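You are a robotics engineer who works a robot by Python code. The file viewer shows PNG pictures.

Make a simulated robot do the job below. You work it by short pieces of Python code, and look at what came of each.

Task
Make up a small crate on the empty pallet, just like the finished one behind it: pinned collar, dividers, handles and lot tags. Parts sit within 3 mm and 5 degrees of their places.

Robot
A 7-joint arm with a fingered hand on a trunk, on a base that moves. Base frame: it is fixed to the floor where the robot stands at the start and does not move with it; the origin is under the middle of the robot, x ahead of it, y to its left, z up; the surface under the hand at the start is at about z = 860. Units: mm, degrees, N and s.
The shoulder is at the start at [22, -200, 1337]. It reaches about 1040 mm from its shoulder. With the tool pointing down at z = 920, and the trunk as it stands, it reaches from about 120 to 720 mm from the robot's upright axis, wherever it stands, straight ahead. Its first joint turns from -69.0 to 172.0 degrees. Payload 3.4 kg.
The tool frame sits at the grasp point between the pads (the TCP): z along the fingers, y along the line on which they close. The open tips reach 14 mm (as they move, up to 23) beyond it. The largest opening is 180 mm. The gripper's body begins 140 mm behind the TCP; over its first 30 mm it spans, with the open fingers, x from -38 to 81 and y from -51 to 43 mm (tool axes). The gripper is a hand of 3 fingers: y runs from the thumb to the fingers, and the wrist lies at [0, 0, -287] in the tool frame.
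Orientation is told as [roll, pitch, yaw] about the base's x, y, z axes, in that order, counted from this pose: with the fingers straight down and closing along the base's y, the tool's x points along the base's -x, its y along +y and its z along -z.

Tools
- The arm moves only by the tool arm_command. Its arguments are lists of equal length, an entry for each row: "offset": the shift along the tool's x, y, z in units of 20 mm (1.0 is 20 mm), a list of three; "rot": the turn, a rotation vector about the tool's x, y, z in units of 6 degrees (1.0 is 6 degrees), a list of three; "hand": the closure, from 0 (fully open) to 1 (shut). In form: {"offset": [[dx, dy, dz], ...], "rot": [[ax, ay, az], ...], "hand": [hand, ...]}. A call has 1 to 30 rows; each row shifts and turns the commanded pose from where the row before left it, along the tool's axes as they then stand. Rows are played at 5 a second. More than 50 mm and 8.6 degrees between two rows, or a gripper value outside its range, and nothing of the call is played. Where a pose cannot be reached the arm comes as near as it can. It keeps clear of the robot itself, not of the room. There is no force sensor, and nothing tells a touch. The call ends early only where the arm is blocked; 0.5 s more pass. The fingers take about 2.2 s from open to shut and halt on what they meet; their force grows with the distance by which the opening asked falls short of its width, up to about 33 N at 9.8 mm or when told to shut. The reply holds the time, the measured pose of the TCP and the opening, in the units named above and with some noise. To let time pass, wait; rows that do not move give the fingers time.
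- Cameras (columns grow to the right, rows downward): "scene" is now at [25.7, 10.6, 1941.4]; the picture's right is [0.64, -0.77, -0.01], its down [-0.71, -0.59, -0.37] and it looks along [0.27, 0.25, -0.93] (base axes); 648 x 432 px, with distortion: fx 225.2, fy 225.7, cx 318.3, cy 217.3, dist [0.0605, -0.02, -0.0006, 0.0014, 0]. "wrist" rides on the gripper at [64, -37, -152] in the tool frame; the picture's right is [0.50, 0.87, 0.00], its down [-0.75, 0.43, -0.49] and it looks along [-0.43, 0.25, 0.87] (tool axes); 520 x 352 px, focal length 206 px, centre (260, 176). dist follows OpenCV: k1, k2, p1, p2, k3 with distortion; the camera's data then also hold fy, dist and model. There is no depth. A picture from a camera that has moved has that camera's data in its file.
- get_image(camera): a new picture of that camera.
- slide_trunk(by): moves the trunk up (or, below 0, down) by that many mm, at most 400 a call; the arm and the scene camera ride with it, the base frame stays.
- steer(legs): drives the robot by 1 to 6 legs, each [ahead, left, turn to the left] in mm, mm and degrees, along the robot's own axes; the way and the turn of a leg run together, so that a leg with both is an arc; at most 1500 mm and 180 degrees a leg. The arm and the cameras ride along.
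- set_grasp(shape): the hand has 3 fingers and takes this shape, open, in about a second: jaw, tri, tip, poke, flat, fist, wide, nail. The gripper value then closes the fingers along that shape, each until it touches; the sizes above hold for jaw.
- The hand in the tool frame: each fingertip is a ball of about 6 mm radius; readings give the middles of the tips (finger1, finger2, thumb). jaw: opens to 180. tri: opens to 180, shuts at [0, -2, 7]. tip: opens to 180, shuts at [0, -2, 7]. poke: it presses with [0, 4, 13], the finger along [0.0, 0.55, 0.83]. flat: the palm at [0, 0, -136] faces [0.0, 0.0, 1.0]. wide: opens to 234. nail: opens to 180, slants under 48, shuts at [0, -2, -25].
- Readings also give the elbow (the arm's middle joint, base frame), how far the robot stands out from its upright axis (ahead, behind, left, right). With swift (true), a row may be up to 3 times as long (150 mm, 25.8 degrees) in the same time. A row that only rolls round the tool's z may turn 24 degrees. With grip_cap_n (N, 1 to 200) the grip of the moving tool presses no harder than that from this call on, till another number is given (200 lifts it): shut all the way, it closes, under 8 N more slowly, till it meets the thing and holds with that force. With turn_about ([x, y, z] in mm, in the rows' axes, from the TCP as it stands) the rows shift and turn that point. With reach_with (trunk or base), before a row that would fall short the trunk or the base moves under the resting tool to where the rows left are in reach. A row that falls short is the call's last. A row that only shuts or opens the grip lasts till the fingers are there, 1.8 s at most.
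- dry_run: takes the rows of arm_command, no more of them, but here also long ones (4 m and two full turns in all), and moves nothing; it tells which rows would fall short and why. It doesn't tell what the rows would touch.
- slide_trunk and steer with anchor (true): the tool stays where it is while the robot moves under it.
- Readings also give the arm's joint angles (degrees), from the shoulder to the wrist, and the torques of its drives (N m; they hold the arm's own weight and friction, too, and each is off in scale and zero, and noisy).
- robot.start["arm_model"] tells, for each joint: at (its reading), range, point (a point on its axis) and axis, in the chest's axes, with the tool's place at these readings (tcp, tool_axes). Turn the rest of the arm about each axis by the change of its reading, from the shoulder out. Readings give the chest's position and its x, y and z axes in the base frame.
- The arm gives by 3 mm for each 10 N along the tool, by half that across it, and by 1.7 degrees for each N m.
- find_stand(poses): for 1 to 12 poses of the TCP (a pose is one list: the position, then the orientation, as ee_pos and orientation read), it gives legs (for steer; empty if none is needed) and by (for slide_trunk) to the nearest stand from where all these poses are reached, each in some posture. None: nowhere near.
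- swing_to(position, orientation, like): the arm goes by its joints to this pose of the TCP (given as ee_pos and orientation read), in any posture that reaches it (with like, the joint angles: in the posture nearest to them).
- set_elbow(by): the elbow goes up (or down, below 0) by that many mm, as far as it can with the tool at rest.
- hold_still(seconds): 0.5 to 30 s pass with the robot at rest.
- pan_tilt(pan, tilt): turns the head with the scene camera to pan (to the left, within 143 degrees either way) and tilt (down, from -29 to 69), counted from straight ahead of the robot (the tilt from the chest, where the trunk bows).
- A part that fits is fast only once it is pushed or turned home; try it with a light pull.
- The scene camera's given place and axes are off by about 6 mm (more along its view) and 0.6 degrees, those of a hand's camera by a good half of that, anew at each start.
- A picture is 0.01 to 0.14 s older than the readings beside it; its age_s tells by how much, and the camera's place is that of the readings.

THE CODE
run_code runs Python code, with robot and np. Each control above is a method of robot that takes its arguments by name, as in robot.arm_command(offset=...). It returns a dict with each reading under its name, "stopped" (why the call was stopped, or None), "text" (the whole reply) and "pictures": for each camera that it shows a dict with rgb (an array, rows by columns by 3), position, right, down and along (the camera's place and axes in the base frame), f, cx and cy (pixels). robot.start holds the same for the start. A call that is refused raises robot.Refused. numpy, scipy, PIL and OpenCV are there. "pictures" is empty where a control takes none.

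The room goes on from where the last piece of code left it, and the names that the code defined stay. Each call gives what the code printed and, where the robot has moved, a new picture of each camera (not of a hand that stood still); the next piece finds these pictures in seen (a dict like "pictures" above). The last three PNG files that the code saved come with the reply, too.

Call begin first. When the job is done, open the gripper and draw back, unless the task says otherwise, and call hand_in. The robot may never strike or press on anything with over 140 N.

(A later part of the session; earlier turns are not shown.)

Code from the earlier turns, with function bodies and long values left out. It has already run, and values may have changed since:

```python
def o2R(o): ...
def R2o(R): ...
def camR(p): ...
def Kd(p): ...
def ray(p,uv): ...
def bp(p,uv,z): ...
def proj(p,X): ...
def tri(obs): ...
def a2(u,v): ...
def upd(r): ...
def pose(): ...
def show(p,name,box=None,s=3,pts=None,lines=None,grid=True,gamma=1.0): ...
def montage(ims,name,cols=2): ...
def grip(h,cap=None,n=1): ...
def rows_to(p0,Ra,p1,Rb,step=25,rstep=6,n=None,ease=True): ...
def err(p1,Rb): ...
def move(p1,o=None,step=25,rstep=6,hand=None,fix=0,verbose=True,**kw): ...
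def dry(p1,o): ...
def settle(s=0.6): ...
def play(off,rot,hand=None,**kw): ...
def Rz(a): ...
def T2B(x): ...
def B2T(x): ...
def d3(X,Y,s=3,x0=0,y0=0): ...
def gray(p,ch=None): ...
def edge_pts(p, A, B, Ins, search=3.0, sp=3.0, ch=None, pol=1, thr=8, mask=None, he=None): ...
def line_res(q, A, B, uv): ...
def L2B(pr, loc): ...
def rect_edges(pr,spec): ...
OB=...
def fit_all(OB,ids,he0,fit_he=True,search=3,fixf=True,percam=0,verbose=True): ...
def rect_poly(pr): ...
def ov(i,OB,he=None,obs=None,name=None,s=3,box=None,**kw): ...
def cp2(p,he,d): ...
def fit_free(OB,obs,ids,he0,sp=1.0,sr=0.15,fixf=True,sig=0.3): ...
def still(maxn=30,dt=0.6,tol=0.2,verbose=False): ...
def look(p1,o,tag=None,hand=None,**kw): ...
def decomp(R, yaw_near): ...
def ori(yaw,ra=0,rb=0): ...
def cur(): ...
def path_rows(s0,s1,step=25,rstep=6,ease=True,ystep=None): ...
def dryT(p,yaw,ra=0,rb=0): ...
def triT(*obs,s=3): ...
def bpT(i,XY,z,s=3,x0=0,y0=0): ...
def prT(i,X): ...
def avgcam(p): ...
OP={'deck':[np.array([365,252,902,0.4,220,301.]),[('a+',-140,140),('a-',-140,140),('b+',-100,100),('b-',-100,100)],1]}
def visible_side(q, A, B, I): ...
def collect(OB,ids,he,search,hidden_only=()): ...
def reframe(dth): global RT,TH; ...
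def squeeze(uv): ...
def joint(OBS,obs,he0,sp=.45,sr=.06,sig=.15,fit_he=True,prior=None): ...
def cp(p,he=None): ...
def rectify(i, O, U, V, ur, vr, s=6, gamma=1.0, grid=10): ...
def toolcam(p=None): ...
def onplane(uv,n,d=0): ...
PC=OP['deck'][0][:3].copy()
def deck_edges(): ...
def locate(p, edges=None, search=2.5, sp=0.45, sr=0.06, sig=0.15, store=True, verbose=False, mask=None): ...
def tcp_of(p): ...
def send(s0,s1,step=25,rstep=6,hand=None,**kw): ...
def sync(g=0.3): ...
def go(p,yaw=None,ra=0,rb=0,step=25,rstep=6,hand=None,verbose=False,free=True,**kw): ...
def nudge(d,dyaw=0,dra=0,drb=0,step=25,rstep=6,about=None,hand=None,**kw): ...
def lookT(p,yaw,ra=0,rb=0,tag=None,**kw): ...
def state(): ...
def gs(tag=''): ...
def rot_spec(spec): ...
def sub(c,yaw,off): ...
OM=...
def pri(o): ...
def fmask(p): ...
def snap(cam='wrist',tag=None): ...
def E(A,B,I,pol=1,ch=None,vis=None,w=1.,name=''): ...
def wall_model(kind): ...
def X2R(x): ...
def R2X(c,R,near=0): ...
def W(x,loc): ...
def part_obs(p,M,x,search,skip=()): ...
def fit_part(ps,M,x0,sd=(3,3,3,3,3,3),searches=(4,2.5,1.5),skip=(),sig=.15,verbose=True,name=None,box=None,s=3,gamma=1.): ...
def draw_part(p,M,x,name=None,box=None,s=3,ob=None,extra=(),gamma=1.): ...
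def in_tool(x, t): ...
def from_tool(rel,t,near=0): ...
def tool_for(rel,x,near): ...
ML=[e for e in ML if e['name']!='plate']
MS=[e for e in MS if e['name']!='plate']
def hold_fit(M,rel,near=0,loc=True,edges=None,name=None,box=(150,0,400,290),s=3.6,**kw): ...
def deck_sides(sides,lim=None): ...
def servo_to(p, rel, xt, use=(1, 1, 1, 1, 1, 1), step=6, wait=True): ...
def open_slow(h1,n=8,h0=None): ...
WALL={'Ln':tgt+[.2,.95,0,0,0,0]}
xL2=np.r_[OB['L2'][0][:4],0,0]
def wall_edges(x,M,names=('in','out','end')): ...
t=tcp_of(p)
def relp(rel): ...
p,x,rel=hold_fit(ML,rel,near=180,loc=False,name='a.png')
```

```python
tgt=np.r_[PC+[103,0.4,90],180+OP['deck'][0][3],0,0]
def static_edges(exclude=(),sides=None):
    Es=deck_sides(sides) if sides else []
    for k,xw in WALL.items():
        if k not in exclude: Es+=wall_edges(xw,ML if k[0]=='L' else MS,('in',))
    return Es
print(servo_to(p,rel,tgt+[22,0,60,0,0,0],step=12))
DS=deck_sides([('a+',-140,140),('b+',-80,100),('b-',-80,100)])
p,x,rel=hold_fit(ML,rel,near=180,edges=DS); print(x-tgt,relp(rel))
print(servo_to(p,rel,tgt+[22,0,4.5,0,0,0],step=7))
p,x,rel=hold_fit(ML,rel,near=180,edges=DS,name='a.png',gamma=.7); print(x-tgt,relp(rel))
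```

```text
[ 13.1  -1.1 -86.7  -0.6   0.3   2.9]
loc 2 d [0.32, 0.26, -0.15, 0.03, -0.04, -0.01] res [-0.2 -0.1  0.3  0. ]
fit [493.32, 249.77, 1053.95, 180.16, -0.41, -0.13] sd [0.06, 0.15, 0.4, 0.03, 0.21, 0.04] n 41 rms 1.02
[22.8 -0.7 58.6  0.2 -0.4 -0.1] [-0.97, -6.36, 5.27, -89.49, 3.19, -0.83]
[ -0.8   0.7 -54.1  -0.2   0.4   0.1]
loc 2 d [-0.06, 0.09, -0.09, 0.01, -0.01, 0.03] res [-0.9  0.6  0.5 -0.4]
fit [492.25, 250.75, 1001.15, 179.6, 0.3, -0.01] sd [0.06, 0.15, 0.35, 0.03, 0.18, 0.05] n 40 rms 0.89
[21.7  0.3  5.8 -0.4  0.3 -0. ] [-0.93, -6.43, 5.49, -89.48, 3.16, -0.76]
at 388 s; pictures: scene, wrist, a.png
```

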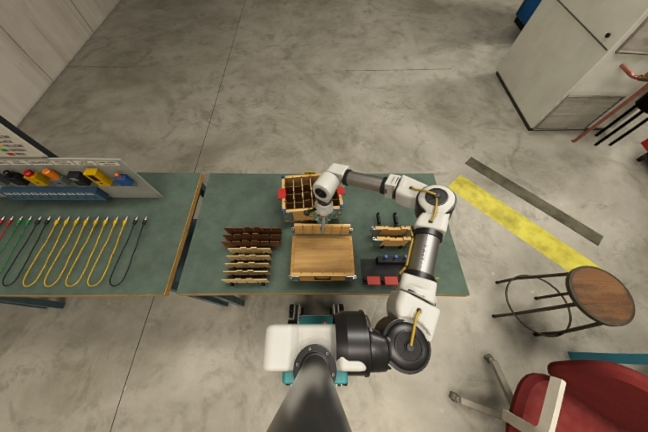

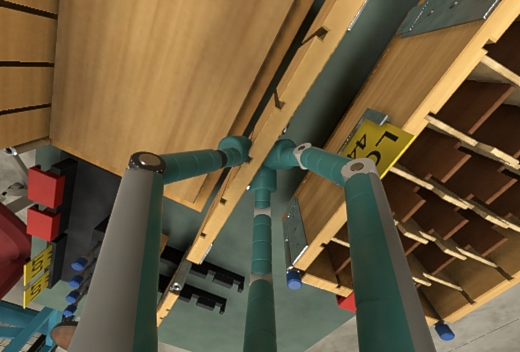

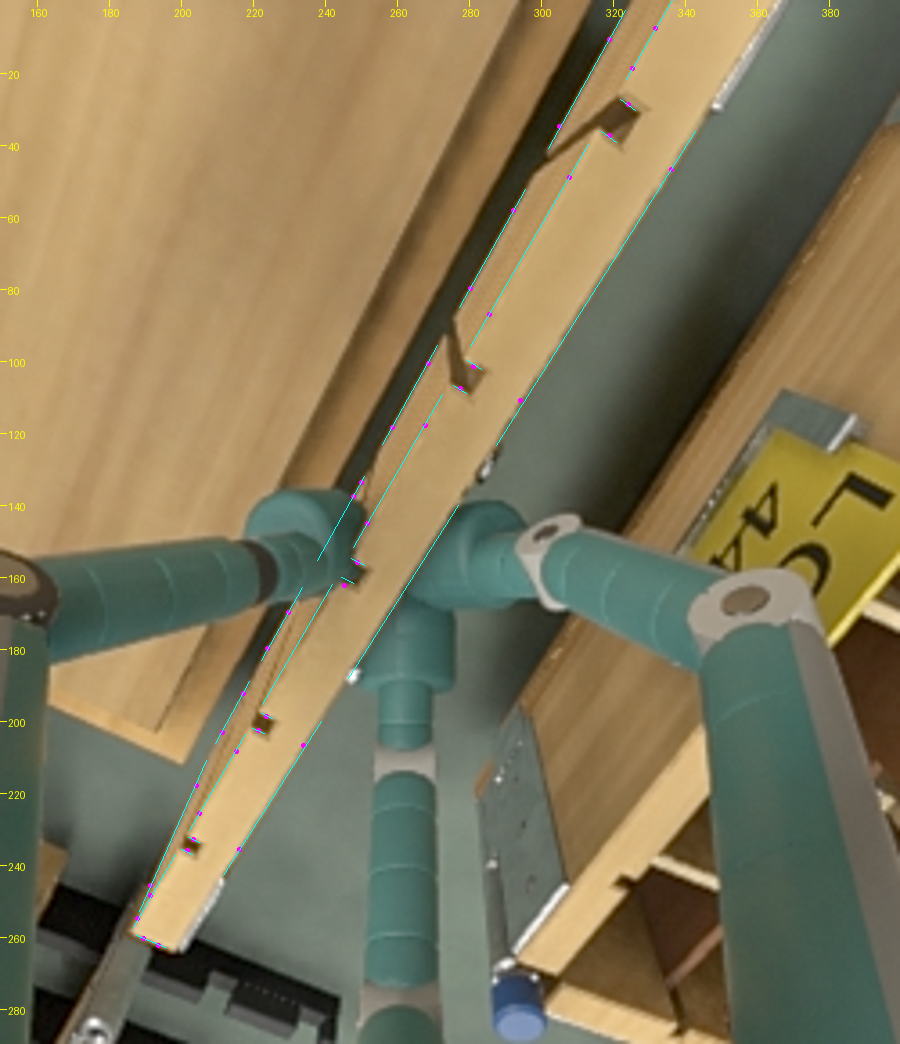

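```python
MODEL_E=wall_edges(np.r_[OM['Ln'][0][:4],0,0],ML,('in','out'))+wall_edges(np.r_[OM['Lf'][0][:4],0,0],ML,('in',))+wall_edges(np.r_[OM['Sr'][0][:4],0,0],MS,('in',))
DS=deck_sides([('b+',-80,90),('b-',-80,90)])+MODEL_E
def set_down(M,p,rel,tgt,near,edges,offs,tol=0.35):
    for o in offs:
        servo_to(p,rel,tgt+np.r_[o,0,0,0],use=(1,1,1,1,1,0) if near%180==0 else (1,1,1,1,0,1),step=4)
        p,x,rel=hold_fit(M,rel,near=near,edges=edges,skip=('obot','ibot','iend'),sd=(3,3,1,3,.5,.1) if near%180==0 else (3,3,1,3,.1,.5),name='a.png',gamma=.7)
        print('   ->',(x-tgt).round(2).tolist(),relp(rel))
    return p,x,rel
p,x,rel=set_down(ML,p,rel,tgt,180,DS,[(3,0,4),(0,0,3)])
```

```text
loc 9 d [-0.72, -0.2, -0.64, -0.04, -0.03, -0.01] res [ 1.2  0.4  0.1  0.5 -0.2  1.2  1.5  1.  -1.4 -1.3 -0.7 -0.1 -0.  -0.1 -0.   0.4  0.8  1.1]
fit [472.7, 251.01, 999.31, 180.08, -0.27, 0.08] sd [0.05, 0.15, 0.36, 0.03, 0.18, 0.1] n 30 rms 1.26
   -> [2.13, 0.56, 3.96, 0.13, -0.27, 0.08] [-0.79, -6.43, 5.38, -89.5, 3.15, -0.79]
loc 9 d [-0.39, -0.14, -0.38, -0.04, -0.03, -0.0] res [ 0.8  0.2 -0.1  0.2  0.8  0.9  1.6  0.3 -1.4 -1.3 -0.8 -0.3 -0.2 -0.2  0.2  0.4  0.5  0.9]
fit [471.0, 250.87, 997.93, 180.07, -0.32, 0.05] sd [0.05, 0.15, 0.31, 0.03, 0.17, 0.1] n 30 rms 1.26
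   -> [0.43, 0.42, 2.57, 0.12, -0.32, 0.05] [-1.03, -6.45, 5.39, -89.51, 3.15, -0.86]
at 392 s; pictures: scene, wrist, a.png
```

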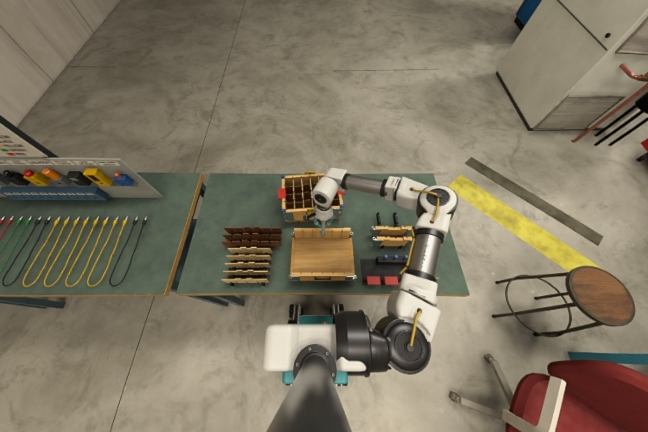

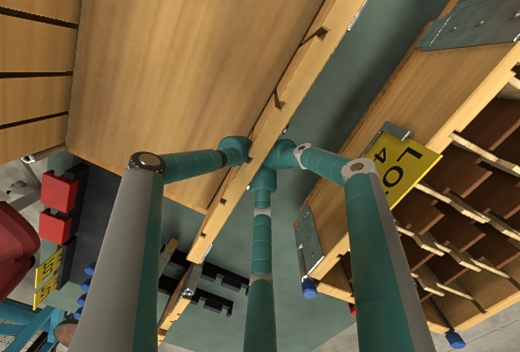

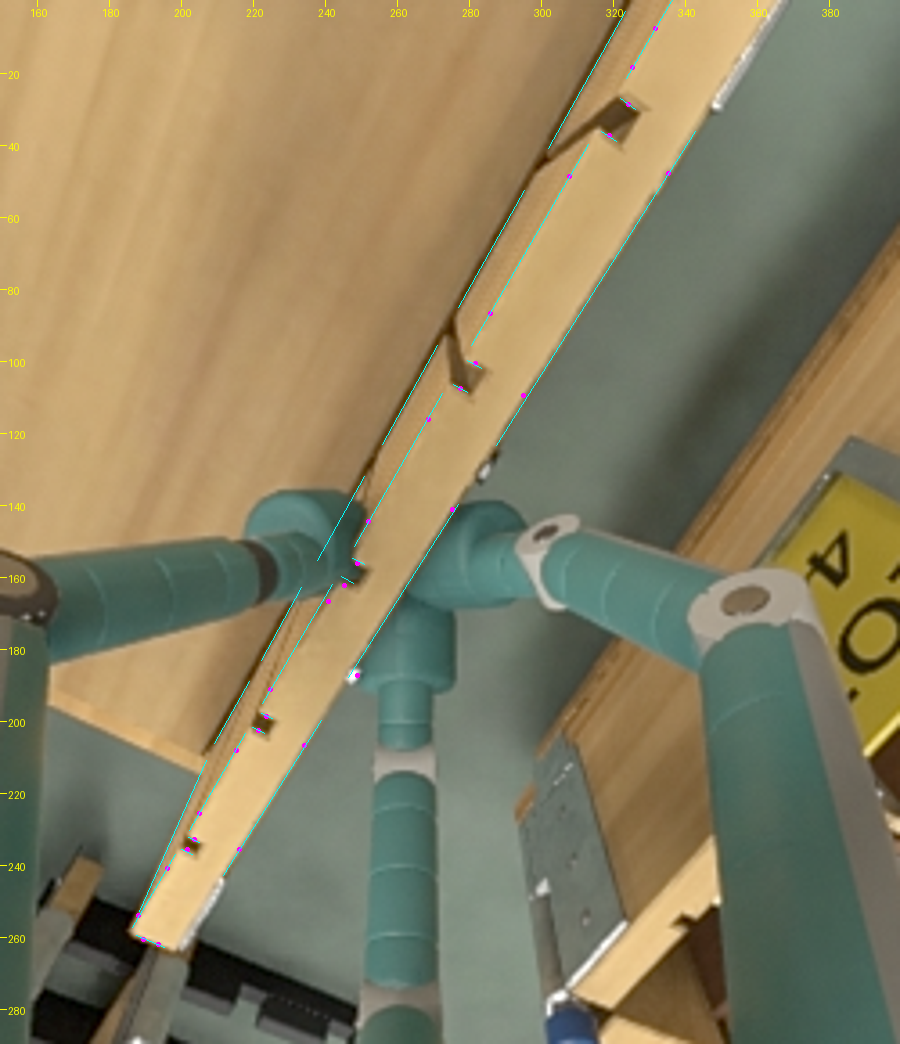

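```python
p,x,rel=set_down(ML,p,rel,tgt,180,DS,[(0,0,-.3)])
if x[2]-tgt[2]>.6: p,x,rel=set_down(ML,p,rel,tgt,180,DS,[(0,0,-.3)])
open_slow(0.78); settle(.5); gs()
p=snap(); locate(p,DS); x=fit_part(p,ML,tgt,skip=('ibot','iend'),sd=(3,3,.05,3,.02,.05)); print(x-tgt)
nudge([0,0,50],step=10); still(dt=.5); sync()
pa=lookT([400,250,1090],240,-8,0,hand=0)
pb=lookT([375,250,1090],150,0,-15)
DS2=deck_sides([('b+',-80,80),('b-',-80,80)])+MODEL_E
for q in (pa,pb):
    locate(q,DS2,verbose=False)
    for k,tg in (('Lf',tgt),('Ln',WALL['Ln'])):
        print(k,fit_part(q,ML,tg,skip=('obot','ibot','iend'),sd=(3,3,.05,3,.02,.05),verbose=False)-np.r_[PC,0,0,0])
draw_part(pb,ML,tgt,'a.png');
```

```text
loc 10 d [-0.65, -0.39, -0.06, -0.1, -0.08, 0.03] res [ 0.3  0.4 -0.1  0.3  0.5  0.9  1.4  0.9 -1.3 -1.3 -0.8 -0.2  0.1  0.1  0.2  0.3  0.4  0.   0.7  0.2]
fit [470.63, 250.23, 994.66, 180.15, -0.39, 0.07] sd [0.06, 0.15, 0.31, 0.04, 0.16, 0.1] n 30 rms 1.23
   -> [0.06, -0.22, -0.69, 0.2, -0.39, 0.07] [-1.11, -6.54, 5.51, -89.41, 3.14, -1.4]
 w 41.4 tips [[21.8, 13.0, 7.0], [-23.2, 14.0, 7.2], [-0.2, -26.4, 7.1]]
fit [471.85, 250.26, 995.35, 179.82, -0.0, 0.0] sd [0.04, 0.13, 0.05, 0.03, 0.02, 0.05] n 30 rms 1.22
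[ 1.3 -0.2 -0.  -0.1 -0.   0. ]
113 None t 402.2 [ 400.   249.4 1090.1  239.9   -7.9   -0. ] j [113, 24, -110, 109, -75, 82, -71]
114 None t 407.6 [ 374.7  250.  1089.3  149.9   -0.1  -15.2] j [122, 27, -114, 127, -88, 69, 36]
Lf [103.4  -0.2  90.  179.8   0.    0. ]
Ln [-103.     1.    90.    -0.1    0.     0. ]
Lf [103.7   0.2  90.  179.9  -0.    0. ]
Ln [-103.2    0.9   90.     0.4    0.     0. ]
at 408 s; pictures: scene, wrist, a.png
```

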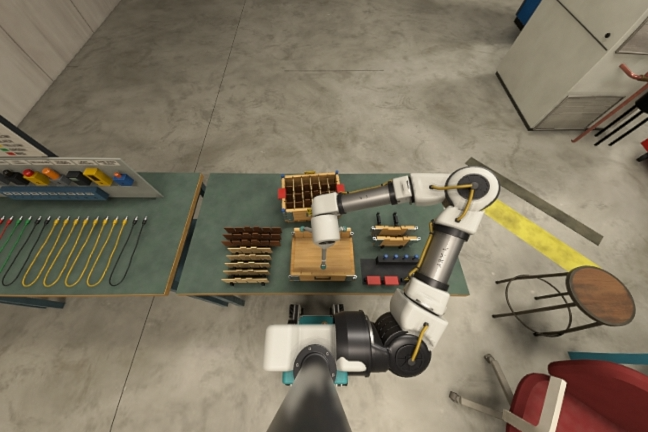

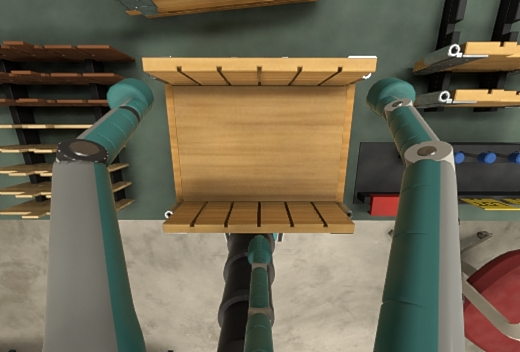

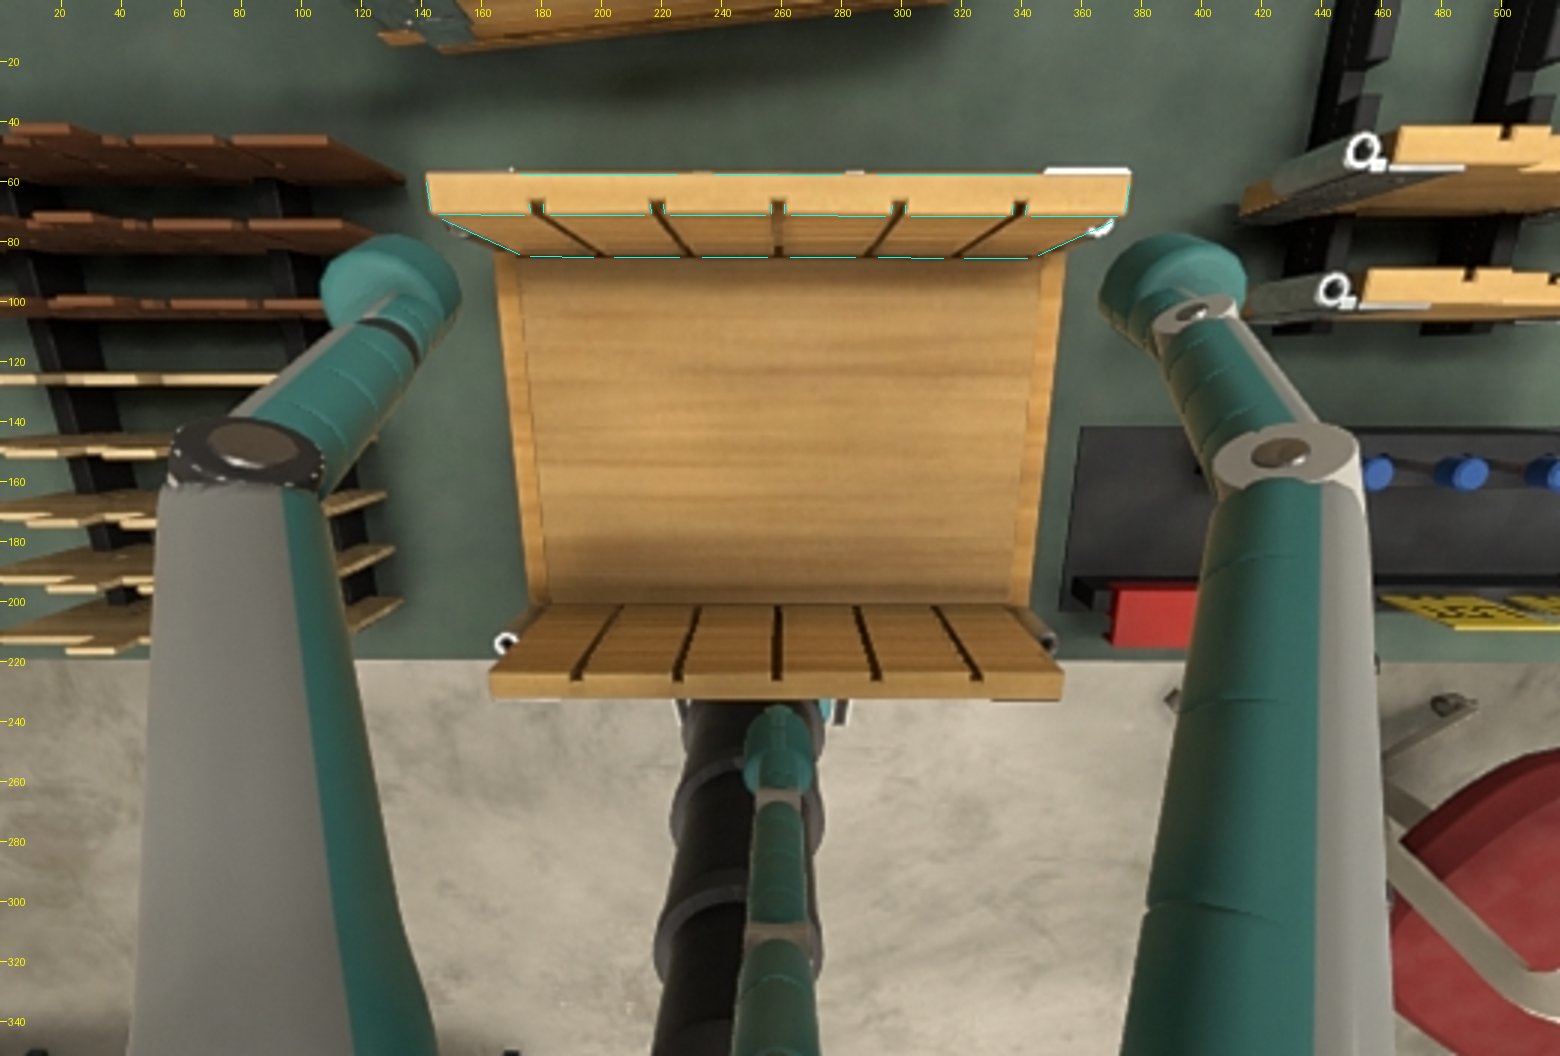

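```python
WALL['Lf']=np.r_[PC+[103.6,0,90],179.85,0,0]; WALL['Ln']=np.r_[PC+[-103.1,.95,90],0.1,0,0]
for y in (0,360):
    print(y,dryT([368,400,1130],y),'|',dryT([368,400,985],y))
def pick_wall(x0,M,zt,yaw=90,h=0.96,cap=15,yc=6.0):
    sgn=1 if yaw==90 else -1
    go([x0[0]-sgn*4.5,x0[1],1075],yaw,hand=0.76)
    go([x0[0]-sgn*4.5,x0[1],985],yaw,step=12)
    p=snap(); x=fit_part(p,M,x0,sd=(3,3,.3,1,.1,.3)); t=tcp_of(p); print(t,x[:3]-t[:3])
    nudge([x[0]-sgn*yc-t[0],x[1]-t[1],zt-t[2]],step=7); still(dt=.5)
    p=snap(); x=fit_part(p,M,x0,sd=(3,3,.3,1,.1,.3)); t=tcp_of(p); print(t,x[:3]-t[:3]); rel=in_tool(x,t)
    grip(0.88,cap=cap,n=2); grip(0.92,n=2); grip(h,n=2); settle(.6); gs()
    p,x,rel=hold_fit(M,rel,loc=False); print(relp(rel)); z0=rel[0][2]
    nudge([0,0,7],step=3); still(dt=.5); gs()
    p,x,rel=hold_fit(M,rel,loc=False,name='a.png'); print(relp(rel))
    assert abs(rel[0][2]-z0)<2
    nudge([0,0,28],step=6); still(dt=.5); gs()
    p,x,rel=hold_fit(M,rel,loc=False,name='a.png'); print(relp(rel))
    return p,x,rel
go([440,60,1090],110,hand=0.76)
p,x,rel=pick_wall(np.r_[OB['S2'][0][:4],0,0],MS,950.5)
```

```text
0 every row is in reach | every row is in reach
360 would fall short: row 12 (row 12: joint 7 at its end (1 is at the shoulder); short by 5.0 mm and 7.0 degrees; another posture of the arm reaches the last pose; with reach_with the robot looks for a place from which the rows are in reach) | would fall short: row 12 (row 12: joint 7 at its end (1 is at the shoulder); short by 6.0 mm and 7.0 degrees; another posture of the arm reaches the last pose; with reach_with the robot looks for a place from which the rows are in reach)
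fit [496.6, -100.71, 965.59, -0.1, 0.02, -0.02] sd [0.06, 0.09, 0.23, 0.04, 0.09, 0.05] n 37 rms 0.58
[ 492.8 -101.   985.9   89.7    0.2   -0.1] [  3.8   0.3 -20.3]
fit [497.6, -99.68, 965.43, -0.15, 0.01, 0.0] sd [0.05, 0.07, 0.17, 0.03, 0.09, 0.05] n 38 rms 0.65
[491.5 -99.9 949.4  89.7   0.2  -0.1] [ 6.1  0.2 16. ]
 w 12.9 tips [[5.1, 2.6, 5.2], [-3.8, 2.9, 4.7], [0.1, -13.0, 7.0]]
fit [499.8, -100.65, 966.02, -0.2, 0.25, 1.53] sd [0.06, 0.13, 0.27, 0.04, 0.23, 0.05] n 37 rms 0.84
[0.04, -8.47, 16.09, -89.94, 1.7, -0.04]
 w 12.8 tips [[4.3, 3.5, 5.8], [-3.8, 3.8, 5.4], [-0.1, -13.3, 6.6]]
fit [499.07, -100.03, 970.17, -0.22, 0.41, 1.59] sd [0.07, 0.13, 0.26, 0.04, 0.22, 0.05] n 35 rms 0.79
[-0.1, -7.82, 15.99, -89.89, 1.7, -0.19]
 w 12.7 tips [[4.3, 3.5, 5.8], [-3.8, 3.8, 5.4], [-0.1, -13.3, 6.6]]
fit [499.46, -99.78, 999.79, -0.08, 0.25, 2.64] sd [0.07, 0.13, 0.27, 0.04, 0.24, 0.05] n 37 rms 0.94
[-0.07, -8.07, 15.84, -89.82, 2.74, -0.07]
at 431 s; pictures: scene, wrist, a.png
```

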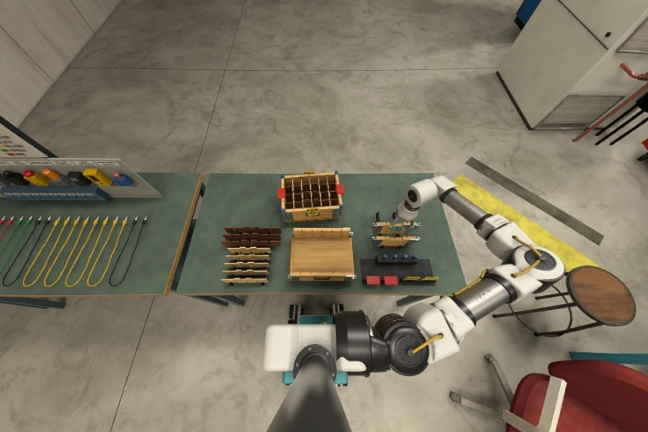

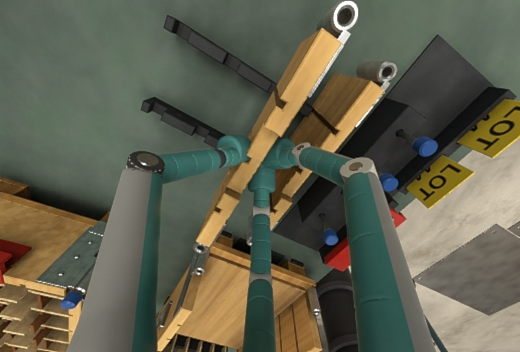

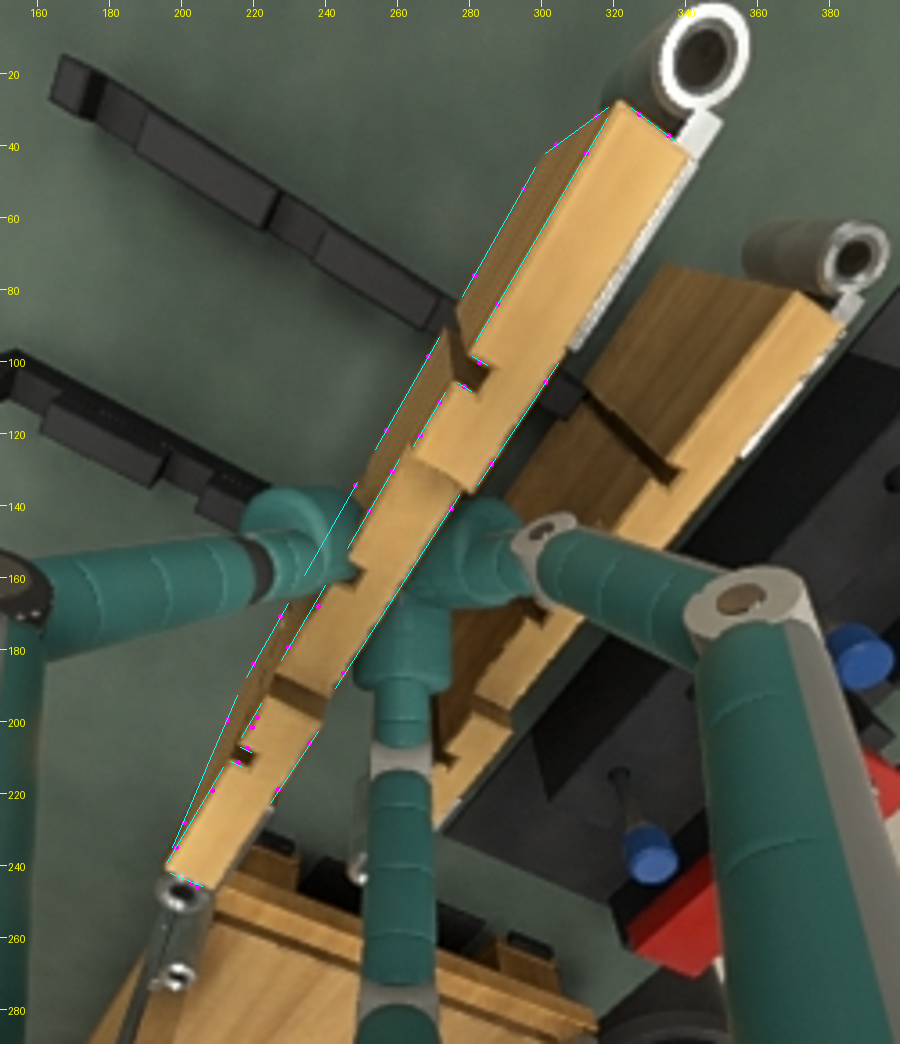

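```python
tgt=np.r_[PC+[0.25,-143+.3,90],90+OP['deck'][0][3]-0.1,0,0]
go([495,-100,1100],90,step=12)
t=tool_for(rel,tgt+[0,-25,120,0,0,0],180); print(t)
go(t[:3],*t[3:],step=14,rstep=4,verbose=True)
DS=static_edges()+MODEL_E
p,x,rel=hold_fit(MS,rel,near=90,edges=DS); print(x-tgt,relp(rel))
print(servo_to(p,rel,tgt+[0,-24,5,0,0,0],step=10))
p,x,rel=hold_fit(MS,rel,near=90,edges=DS,name='a.png',gamma=.7,box=(100,0,420,300),s=3.5); print(x-tgt,relp(rel))
```

```text
[ 367.7   75.  1099.1  179.7    2.7   -0.1]
t 440.8 [ 366.    73.7 1098.6  179.4    2.6    0.2] off [-1.7 -1.3 -0.5 -0.3 -0.1  0.3] j [116, 64, -112, 124, -79, 83, -32]
loc 6 d [-0.38, -0.04, -0.31, 0.01, 0.02, 0.02] res [-0.7 -0.3 -0.4 -0.1 -0.3  0.2 -0.2  0.1  0.4  0.5  0.  -0.6]
fit [366.37, 80.64, 1115.41, 89.74, -0.75, 0.37] sd [0.13, 0.06, 0.27, 0.05, 0.05, 0.24] n 37 rms 1.22
[ -1.4 -26.7 120.1  -0.1  -0.7   0.4] [-0.03, -8.15, 15.96, -89.78, 3.32, -0.16]
[   1.6    2.9 -115.1    0.1    0.7   -0.4]
loc 2 d [-0.38, -0.04, 0.43, 0.02, 0.04, 0.02] res [-0.1 -0.2  0.1  0.6]
fit [368.21, 85.9, 999.81, 90.19, 0.29, -0.54] sd [0.13, 0.06, 0.26, 0.04, 0.05, 0.23] n 35 rms 0.94
[  0.4 -21.5   4.5   0.3   0.3  -0.5] [-0.1, -8.14, 15.47, -89.84, 3.34, 0.01]
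at 445 s; pictures: scene, wrist, a.png
```

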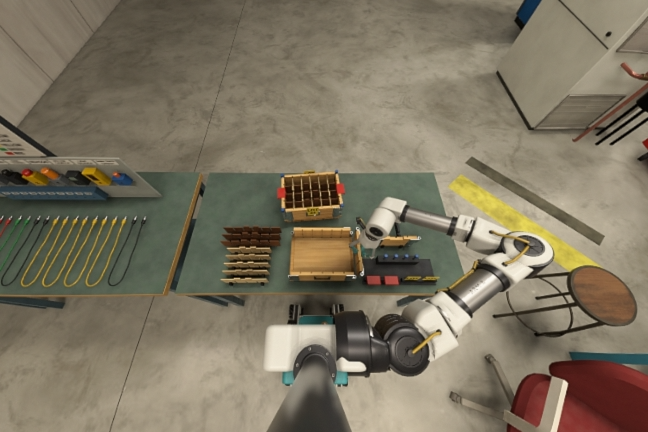

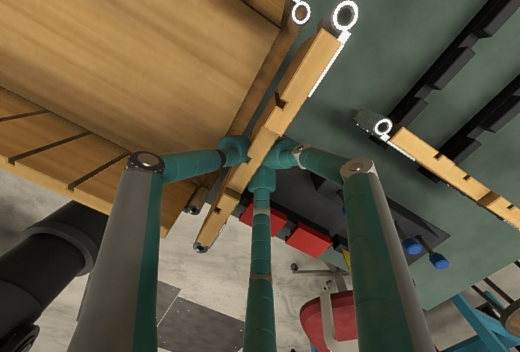

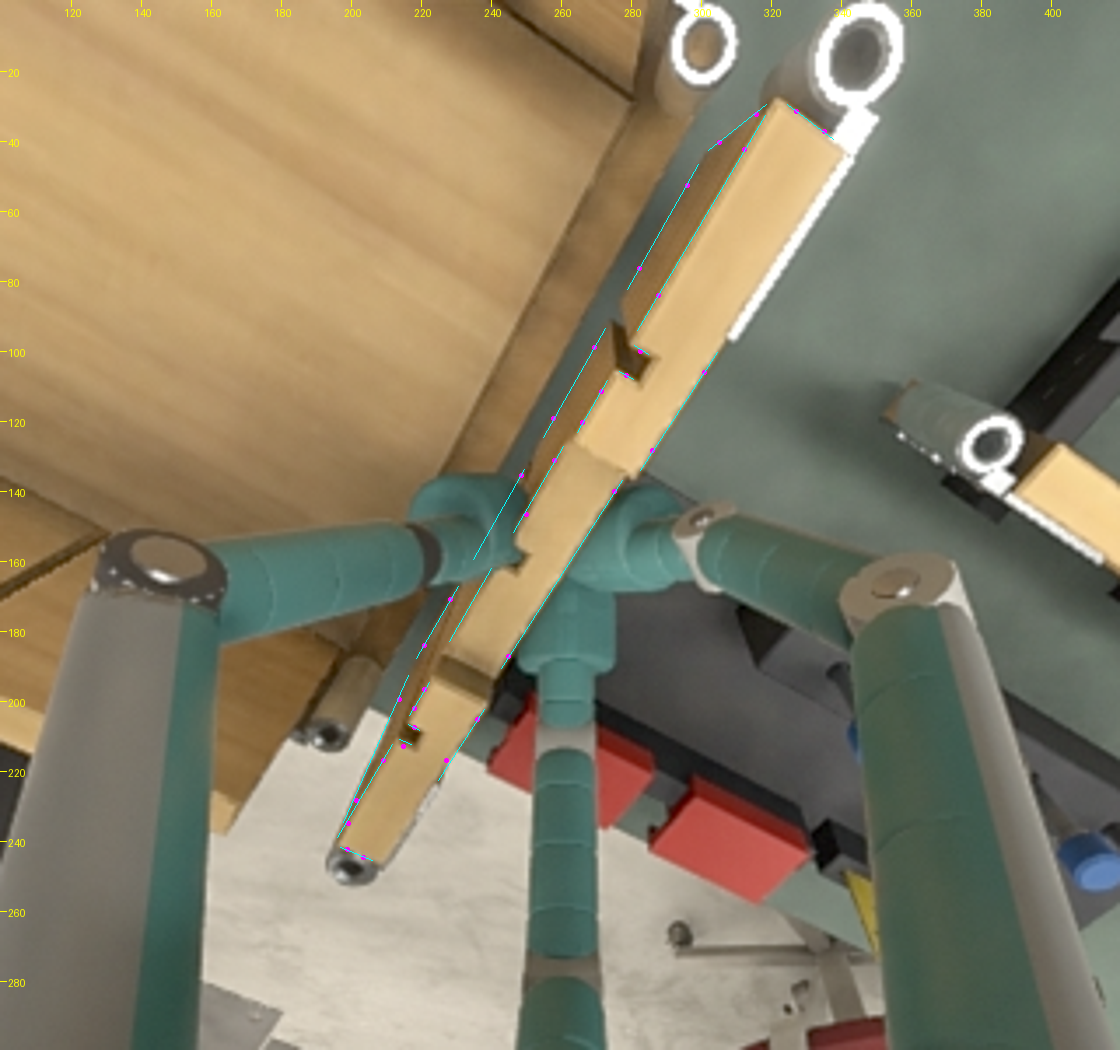

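```python
S1E=wall_edges(np.r_[OB['S1'][0][:4],0,0],MS,('in','out','end'))
locate(p,DS+S1E+deck_sides([('b-',-30,85)]),verbose=True); t=tcp_of(p); x=from_tool(rel,t,90); print(x-tgt)
DS=static_edges()+MODEL_E+S1E
p,x,rel=set_down(MS,p,rel,tgt,90,DS,[(0,-10,4),(0,-2,3.5),(0,0,2.5)])
draw_part(p,MS,x,'a.png',box=(150,0,400,290),s=3.8,gamma=.7);
```

```text
loc 9 d [-0.15, -0.6, 0.78, -0.03, 0.01, 0.04] res [-0.3 -0.3  0.1  0.6  0.7  0.1  0.1 -0.1  0.4  0.8 -0.4 -1.4 -3.2 -3.3 -1.7 -1.6  0.6  0. ]
[  0.6 -22.2   4.8   0.4   0.2  -0.6]
loc 9 d [-0.24, -0.8, 0.08, -0.02, 0.01, 0.04] res [-0.8 -2.8 -0.3 -0.2 -0.   0.3  0.3  0.5  1.4  0.2  0.7  1.  -0.6 -0.9 -2.  -2.9 -0.8 -0.2]
fit [368.09, 96.27, 997.69, 89.76, 0.29, -0.11] sd [0.12, 0.05, 0.25, 0.05, 0.1, 0.22] n 24 rms 0.93
   -> [0.27, -11.07, 2.33, -0.09, 0.29, -0.11] [-0.05, -8.15, 15.49, -89.8, 3.33, 0.15]
loc 8 d [0.37, -1.06, 0.34, -0.07, -0.04, 0.03] res [-0.1 -0.7 -0.2  0.1  0.2  0.2  0.1 -0.2  1.1 -0.1 -0.1  0.2 -1.6 -0.9 -0.9 -0.7]
fit [367.78, 106.04, 999.76, 89.73, 0.32, -0.18] sd [0.12, 0.06, 0.25, 0.05, 0.1, 0.22] n 26 rms 1.00
   -> [-0.04, -1.31, 4.4, -0.12, 0.32, -0.18] [-0.08, -8.17, 15.39, -89.83, 3.33, 0.15]
loc 8 d [-0.04, -0.35, 0.11, 0.01, 0.01, 0.04] res [-0.5 -0.4 -0.2  0.   0.3  0.5 -0.1 -0.   1.2 -0.2  0.1  0.4 -1.8 -2.2 -0.4 -0. ]
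fit [367.8, 107.5, 997.84, 89.98, 0.27, 0.39] sd [0.12, 0.05, 0.25, 0.05, 0.1, 0.22] n 26 rms 0.90
   -> [-0.02, 0.15, 2.48, 0.13, 0.27, 0.39] [-0.02, -8.38, 15.41, -89.57, 3.34, 0.22]
at 450 s; pictures: scene, wrist, a.png
```

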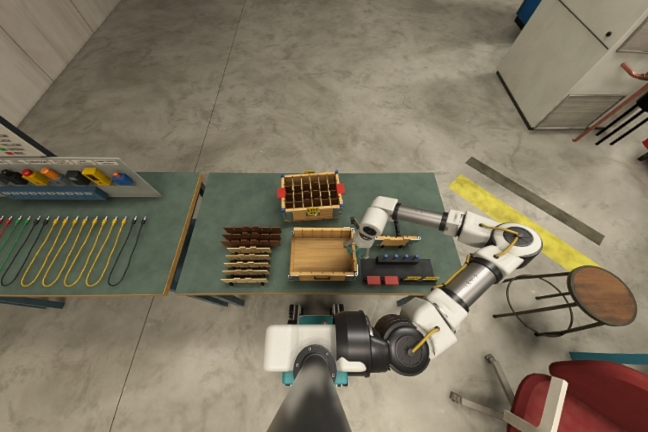

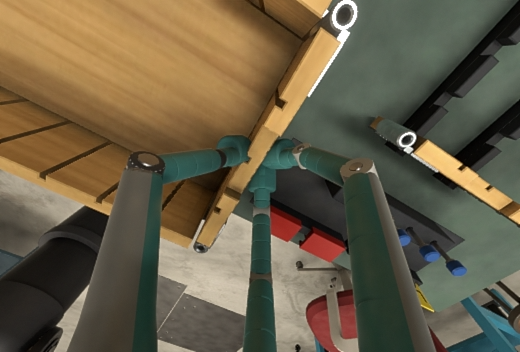

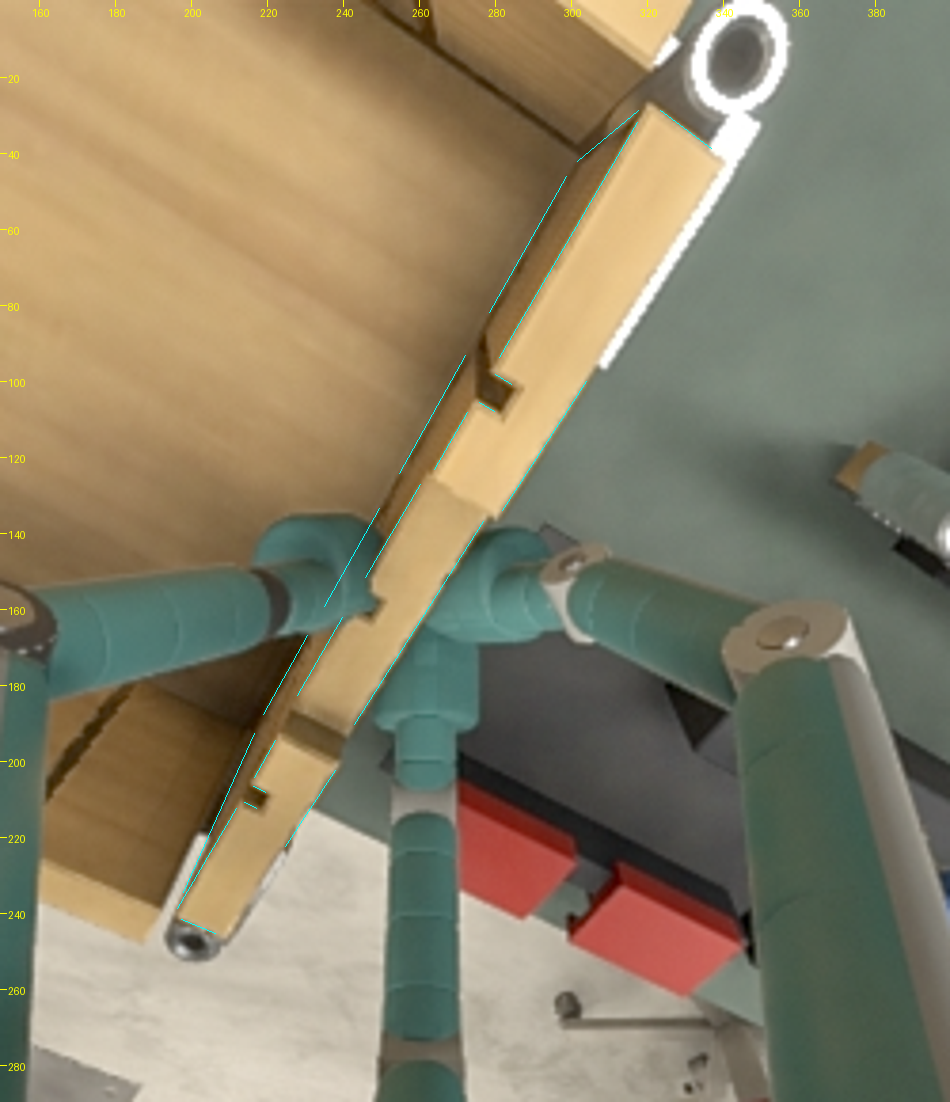

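```python
p,x,rel=set_down(MS,p,rel,tgt,90,DS,[(0,-.1,-.2)])
if x[2]-tgt[2]>.6: p,x,rel=set_down(MS,p,rel,tgt,90,DS,[(0,0,-.3)])
open_slow(0.78); settle(.5); gs()
p=snap(); locate(p,DS); x=fit_part(p,MS,tgt,skip=('ibot','iend'),sd=(3,3,.05,3,.02,.05)); print(x-tgt)
nudge([0,0,55],step=10); still(dt=.5); sync()
WALL['Sr']=x
def survey(ps,keys=None,edges=None,store=True):
    res={}
    for q in ps:
        locate(q,edges if edges is not None else MODEL_E+deck_sides([('b+',-80,80)]))
    for k in (keys or WALL):
        M=ML if k[0]=='L' else MS
        xs=fit_part(ps,M,WALL[k],skip=('obot','ibot','iend'),sd=(3,3,.05,3,.02,.02),verbose=False,searches=(2.5,1.5))
        if store: WALL[k]=xs
        print(k,(xs-np.r_[PC,0,0,0]).round(2).tolist()[:4],'sd',fit_part.sd.round(2).tolist()[:4])
pa=lookT([375,200,1090],150,0,-15,hand=0)
pb=lookT([375,150,1090],60,15,0)
survey([pa,pb])
montage([draw_part(q,MS,WALL['Sr'],None,s=1.5) for q in (pa,pb)],'a.png')
```

```text
loc 8 d [0.16, -1.09, 0.81, -0.03, -0.0, -0.0] res [-0.8 -0.8 -0.1  0.1  0.3  0.6  0.3  0.2  1.5  0.3  0.3  0.5 -2.1 -1.5 -1.  -0.6]
fit [367.71, 106.44, 996.59, 89.88, 0.25, 0.27] sd [0.12, 0.06, 0.27, 0.05, 0.1, 0.24] n 24 rms 1.12
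   -> [-0.11, -0.91, 1.24, 0.03, 0.25, 0.27] [0.03, -8.22, 15.97, -89.73, 3.34, -0.07]
loc 8 d [0.57, -0.95, 1.26, -0.02, -0.0, -0.0] res [-0.5 -0.5  0.   0.2  0.3  0.4  0.5  0.5  1.5  0.3  0.5  0.5 -1.8 -1.3 -0.8 -0.6]
fit [367.68, 106.8, 996.22, 89.91, 0.3, -0.01] sd [0.12, 0.06, 0.27, 0.05, 0.1, 0.24] n 26 rms 1.08
   -> [-0.14, -0.55, 0.87, 0.07, 0.3, -0.01] [0.02, -8.09, 16.08, -89.68, 3.36, 0.13]
 w 40.2 tips [[22.6, 13.2, 7.5], [-22.3, 12.9, 7.0], [-0.1, -26.6, 7.3]]
fit [367.9, 107.69, 995.37, 89.85, -0.0, -0.0] sd [0.07, 0.04, 0.05, 0.05, 0.02, 0.05] n 25 rms 1.04
[ 0.1  0.3  0.  -0.  -0.  -0. ]
128 None t 461.6 [ 374.9  201.3 1089.3  149.9    0.1  -15. ] j [118, 39, -110, 131, -90, 75, 31]
129 None t 466.5 [ 374.7  149.8 1088.2   60.1   15.    -0. ] j [113, 61, -112, 123, -74, 70, 88]
Ln [-102.08, -0.02, 90.0, -0.16] sd [0.06, 0.33, 0.05, 0.05]
Lf [104.22, -0.13, 89.98, 180.02] sd [0.04, 0.12, 0.05, 0.04]
Sr [0.44, -143.3, 89.98, 89.81] sd [0.11, 0.04, 0.05, 0.05]
at 467 s; pictures: scene, wrist, a.png
```

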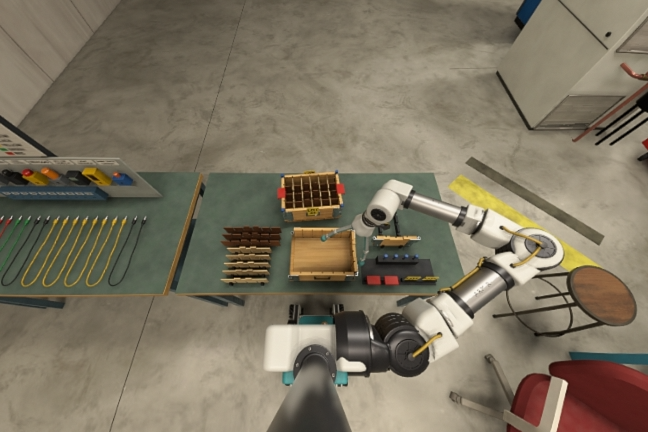

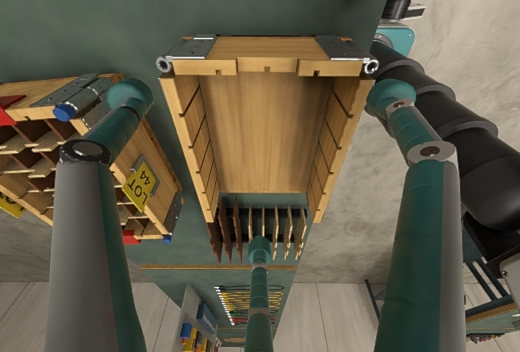

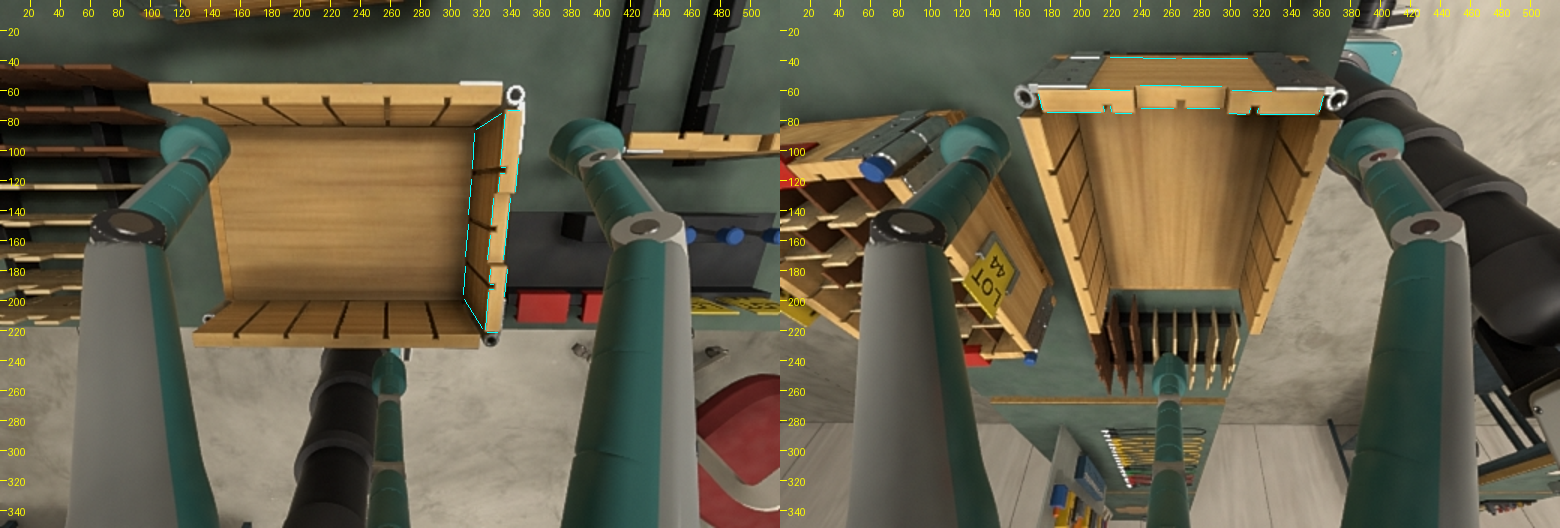

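```python
go([430,0,1090],90,hand=0.76)
p,x,rel=pick_wall(np.r_[OB['S1'][0][:4],0,0],MS,950.5,yc=6.5)
go([440,-100,1105],90,step=12)
tgt=np.r_[PC+[0.4,143+.3,90],-90+OP['deck'][0][3],0,0]
t=tool_for(rel,tgt+[0,24,125,0,0,0],0); print(t)
print(dryT(t[:3],*t[3:]))
```

```text
fit [443.08, -100.25, 965.57, -0.09, 0.05, -0.06] sd [0.06, 0.1, 0.24, 0.04, 0.09, 0.05] n 38 rms 0.84
[438.5 -99.7 985.7  90.1  -0.1   0.1] [  4.6  -0.5 -20.1]
fit [441.93, -99.62, 965.9, -0.11, 0.03, -0.05] sd [0.06, 0.08, 0.21, 0.04, 0.09, 0.05] n 38 rms 0.81
[ 435.9 -100.8  950.1   90.2   -0.     0.1] [ 6.   1.2 15.8]
 w 12.2 tips [[4.4, 3.5, 5.3], [-5.2, 4.2, 4.8], [0.0, -12.6, 7.1]]
fit [444.16, -100.22, 965.27, -0.09, 0.67, 1.01] sd [0.07, 0.13, 0.26, 0.05, 0.23, 0.05] n 36 rms 0.82
[1.31, -7.21, 16.17, -90.26, 0.96, -0.7]
 w 11.7 tips [[4.6, 2.7, 6.2], [-5.2, 2.8, 6.0], [-0.1, -14.0, 7.1]]
fit [445.18, -99.49, 972.56, -0.26, 0.05, 1.55] sd [0.06, 0.12, 0.25, 0.04, 0.21, 0.05] n 36 rms 0.80
[1.55, -8.62, 15.8, -90.48, 1.36, -0.11]
 w 12.0 tips [[4.9, 3.2, 5.9], [-5.2, 2.8, 6.0], [-0.1, -14.0, 7.1]]
fit [445.34, -99.17, 1000.9, -0.12, -0.09, 1.5] sd [0.06, 0.12, 0.25, 0.04, 0.21, 0.05] n 37 rms 0.70
[1.55, -8.83, 16.01, -90.26, 1.38, -0.03]
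[ 366.4  425.8 1104.1    0.2   -1.4    0. ]
every row is in reach
at 493 s; pictures: scene, wrist, a.png
```

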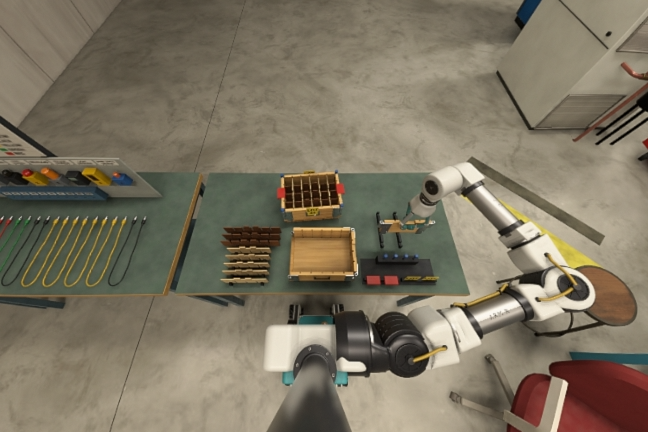

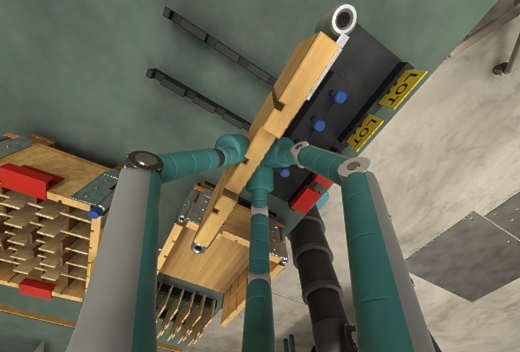

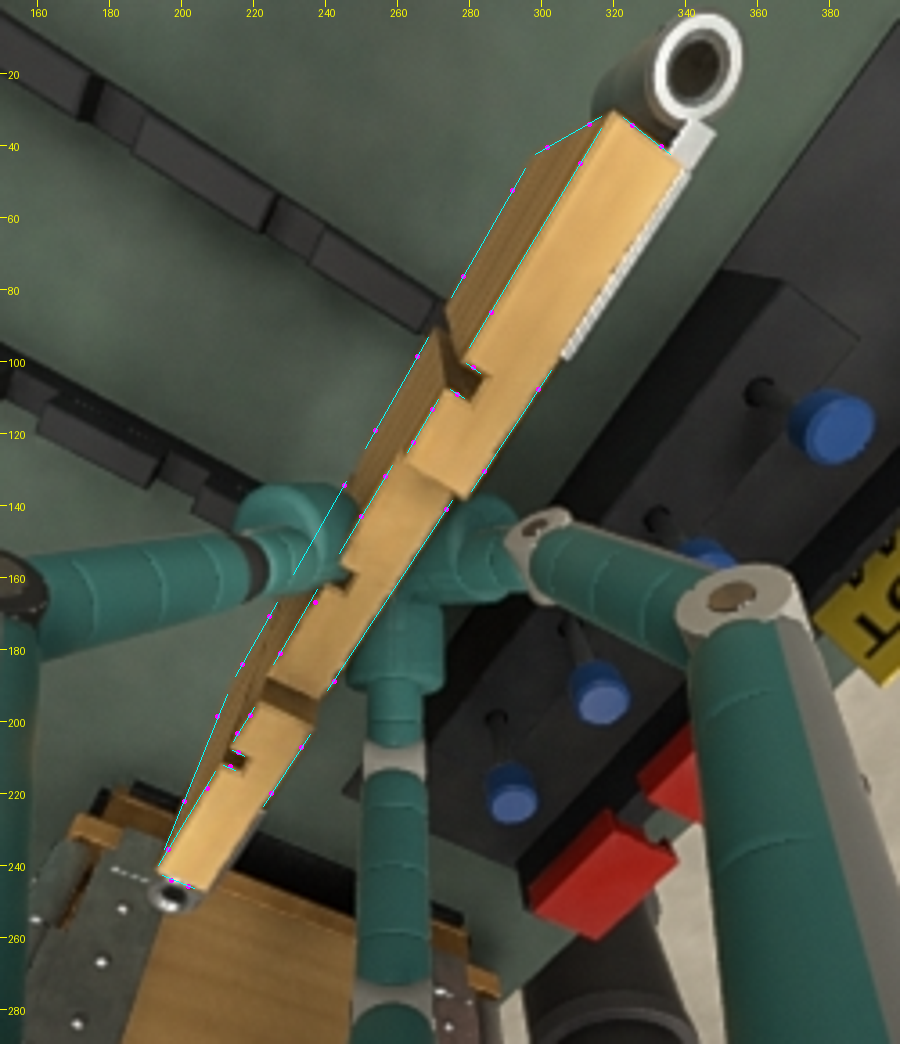

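```python
go([400,200,1110],70,step=15,rstep=4,verbose=True)
go(t[:3]+[0,0,5],*t[3:],step=14,rstep=4,verbose=True)
DS=static_edges()+MODEL_E+deck_sides([('b+',-85,85)])
p,x,rel=hold_fit(MS,rel,near=-90,edges=DS,name='a.png',box=(0,0,520,352),s=3); print(x-tgt,relp(rel))
t=tool_for(rel,tgt+[0,0,0,0,0,0],0); print(dryT(t[:3],*t[3:]))
```

```text
t 498.3 [ 399.3  200.  1109.6   70.4   -0.     0.2] off [-0.7  0.  -0.4  0.4 -0.   0.2] j [116, 39, -111, 115, -74, 79, 90]
t 503.4 [ 368.2  426.1 1108.5   -0.1   -1.2    0.1] off [ 1.8  0.3 -0.6 -0.3  0.2  0.1] j [121, 2, -113, 97, -60, 69, 173]
loc 18 d [0.25, -0.49, -0.35, -0.09, -0.0, -0.05] res [-0.1 -0.7  0.2  0.   0.2  1.  -0.1  0.8 -0.   0.6 -0.1  0.3  0.9  1.4  1.   1.3  1.   1.   1.2  0.8 -0.   0.1  0.3  0.4  0.4  0.   0.1  0.4  0.
  0.8 -0.  -0.3  1.4  1.7  0.3  0.5]
fit [369.16, 417.8, 1124.85, -90.73, 0.46, 0.11] sd [0.13, 0.06, 0.28, 0.04, 0.05, 0.24] n 36 rms 0.95
[  1.2  24.5 129.5  -0.7   0.5   0.1] [1.61, -9.07, 15.94, -90.6, 1.77, 0.03]
every row is in reach
at 503 s; pictures: scene, wrist, a.png
```

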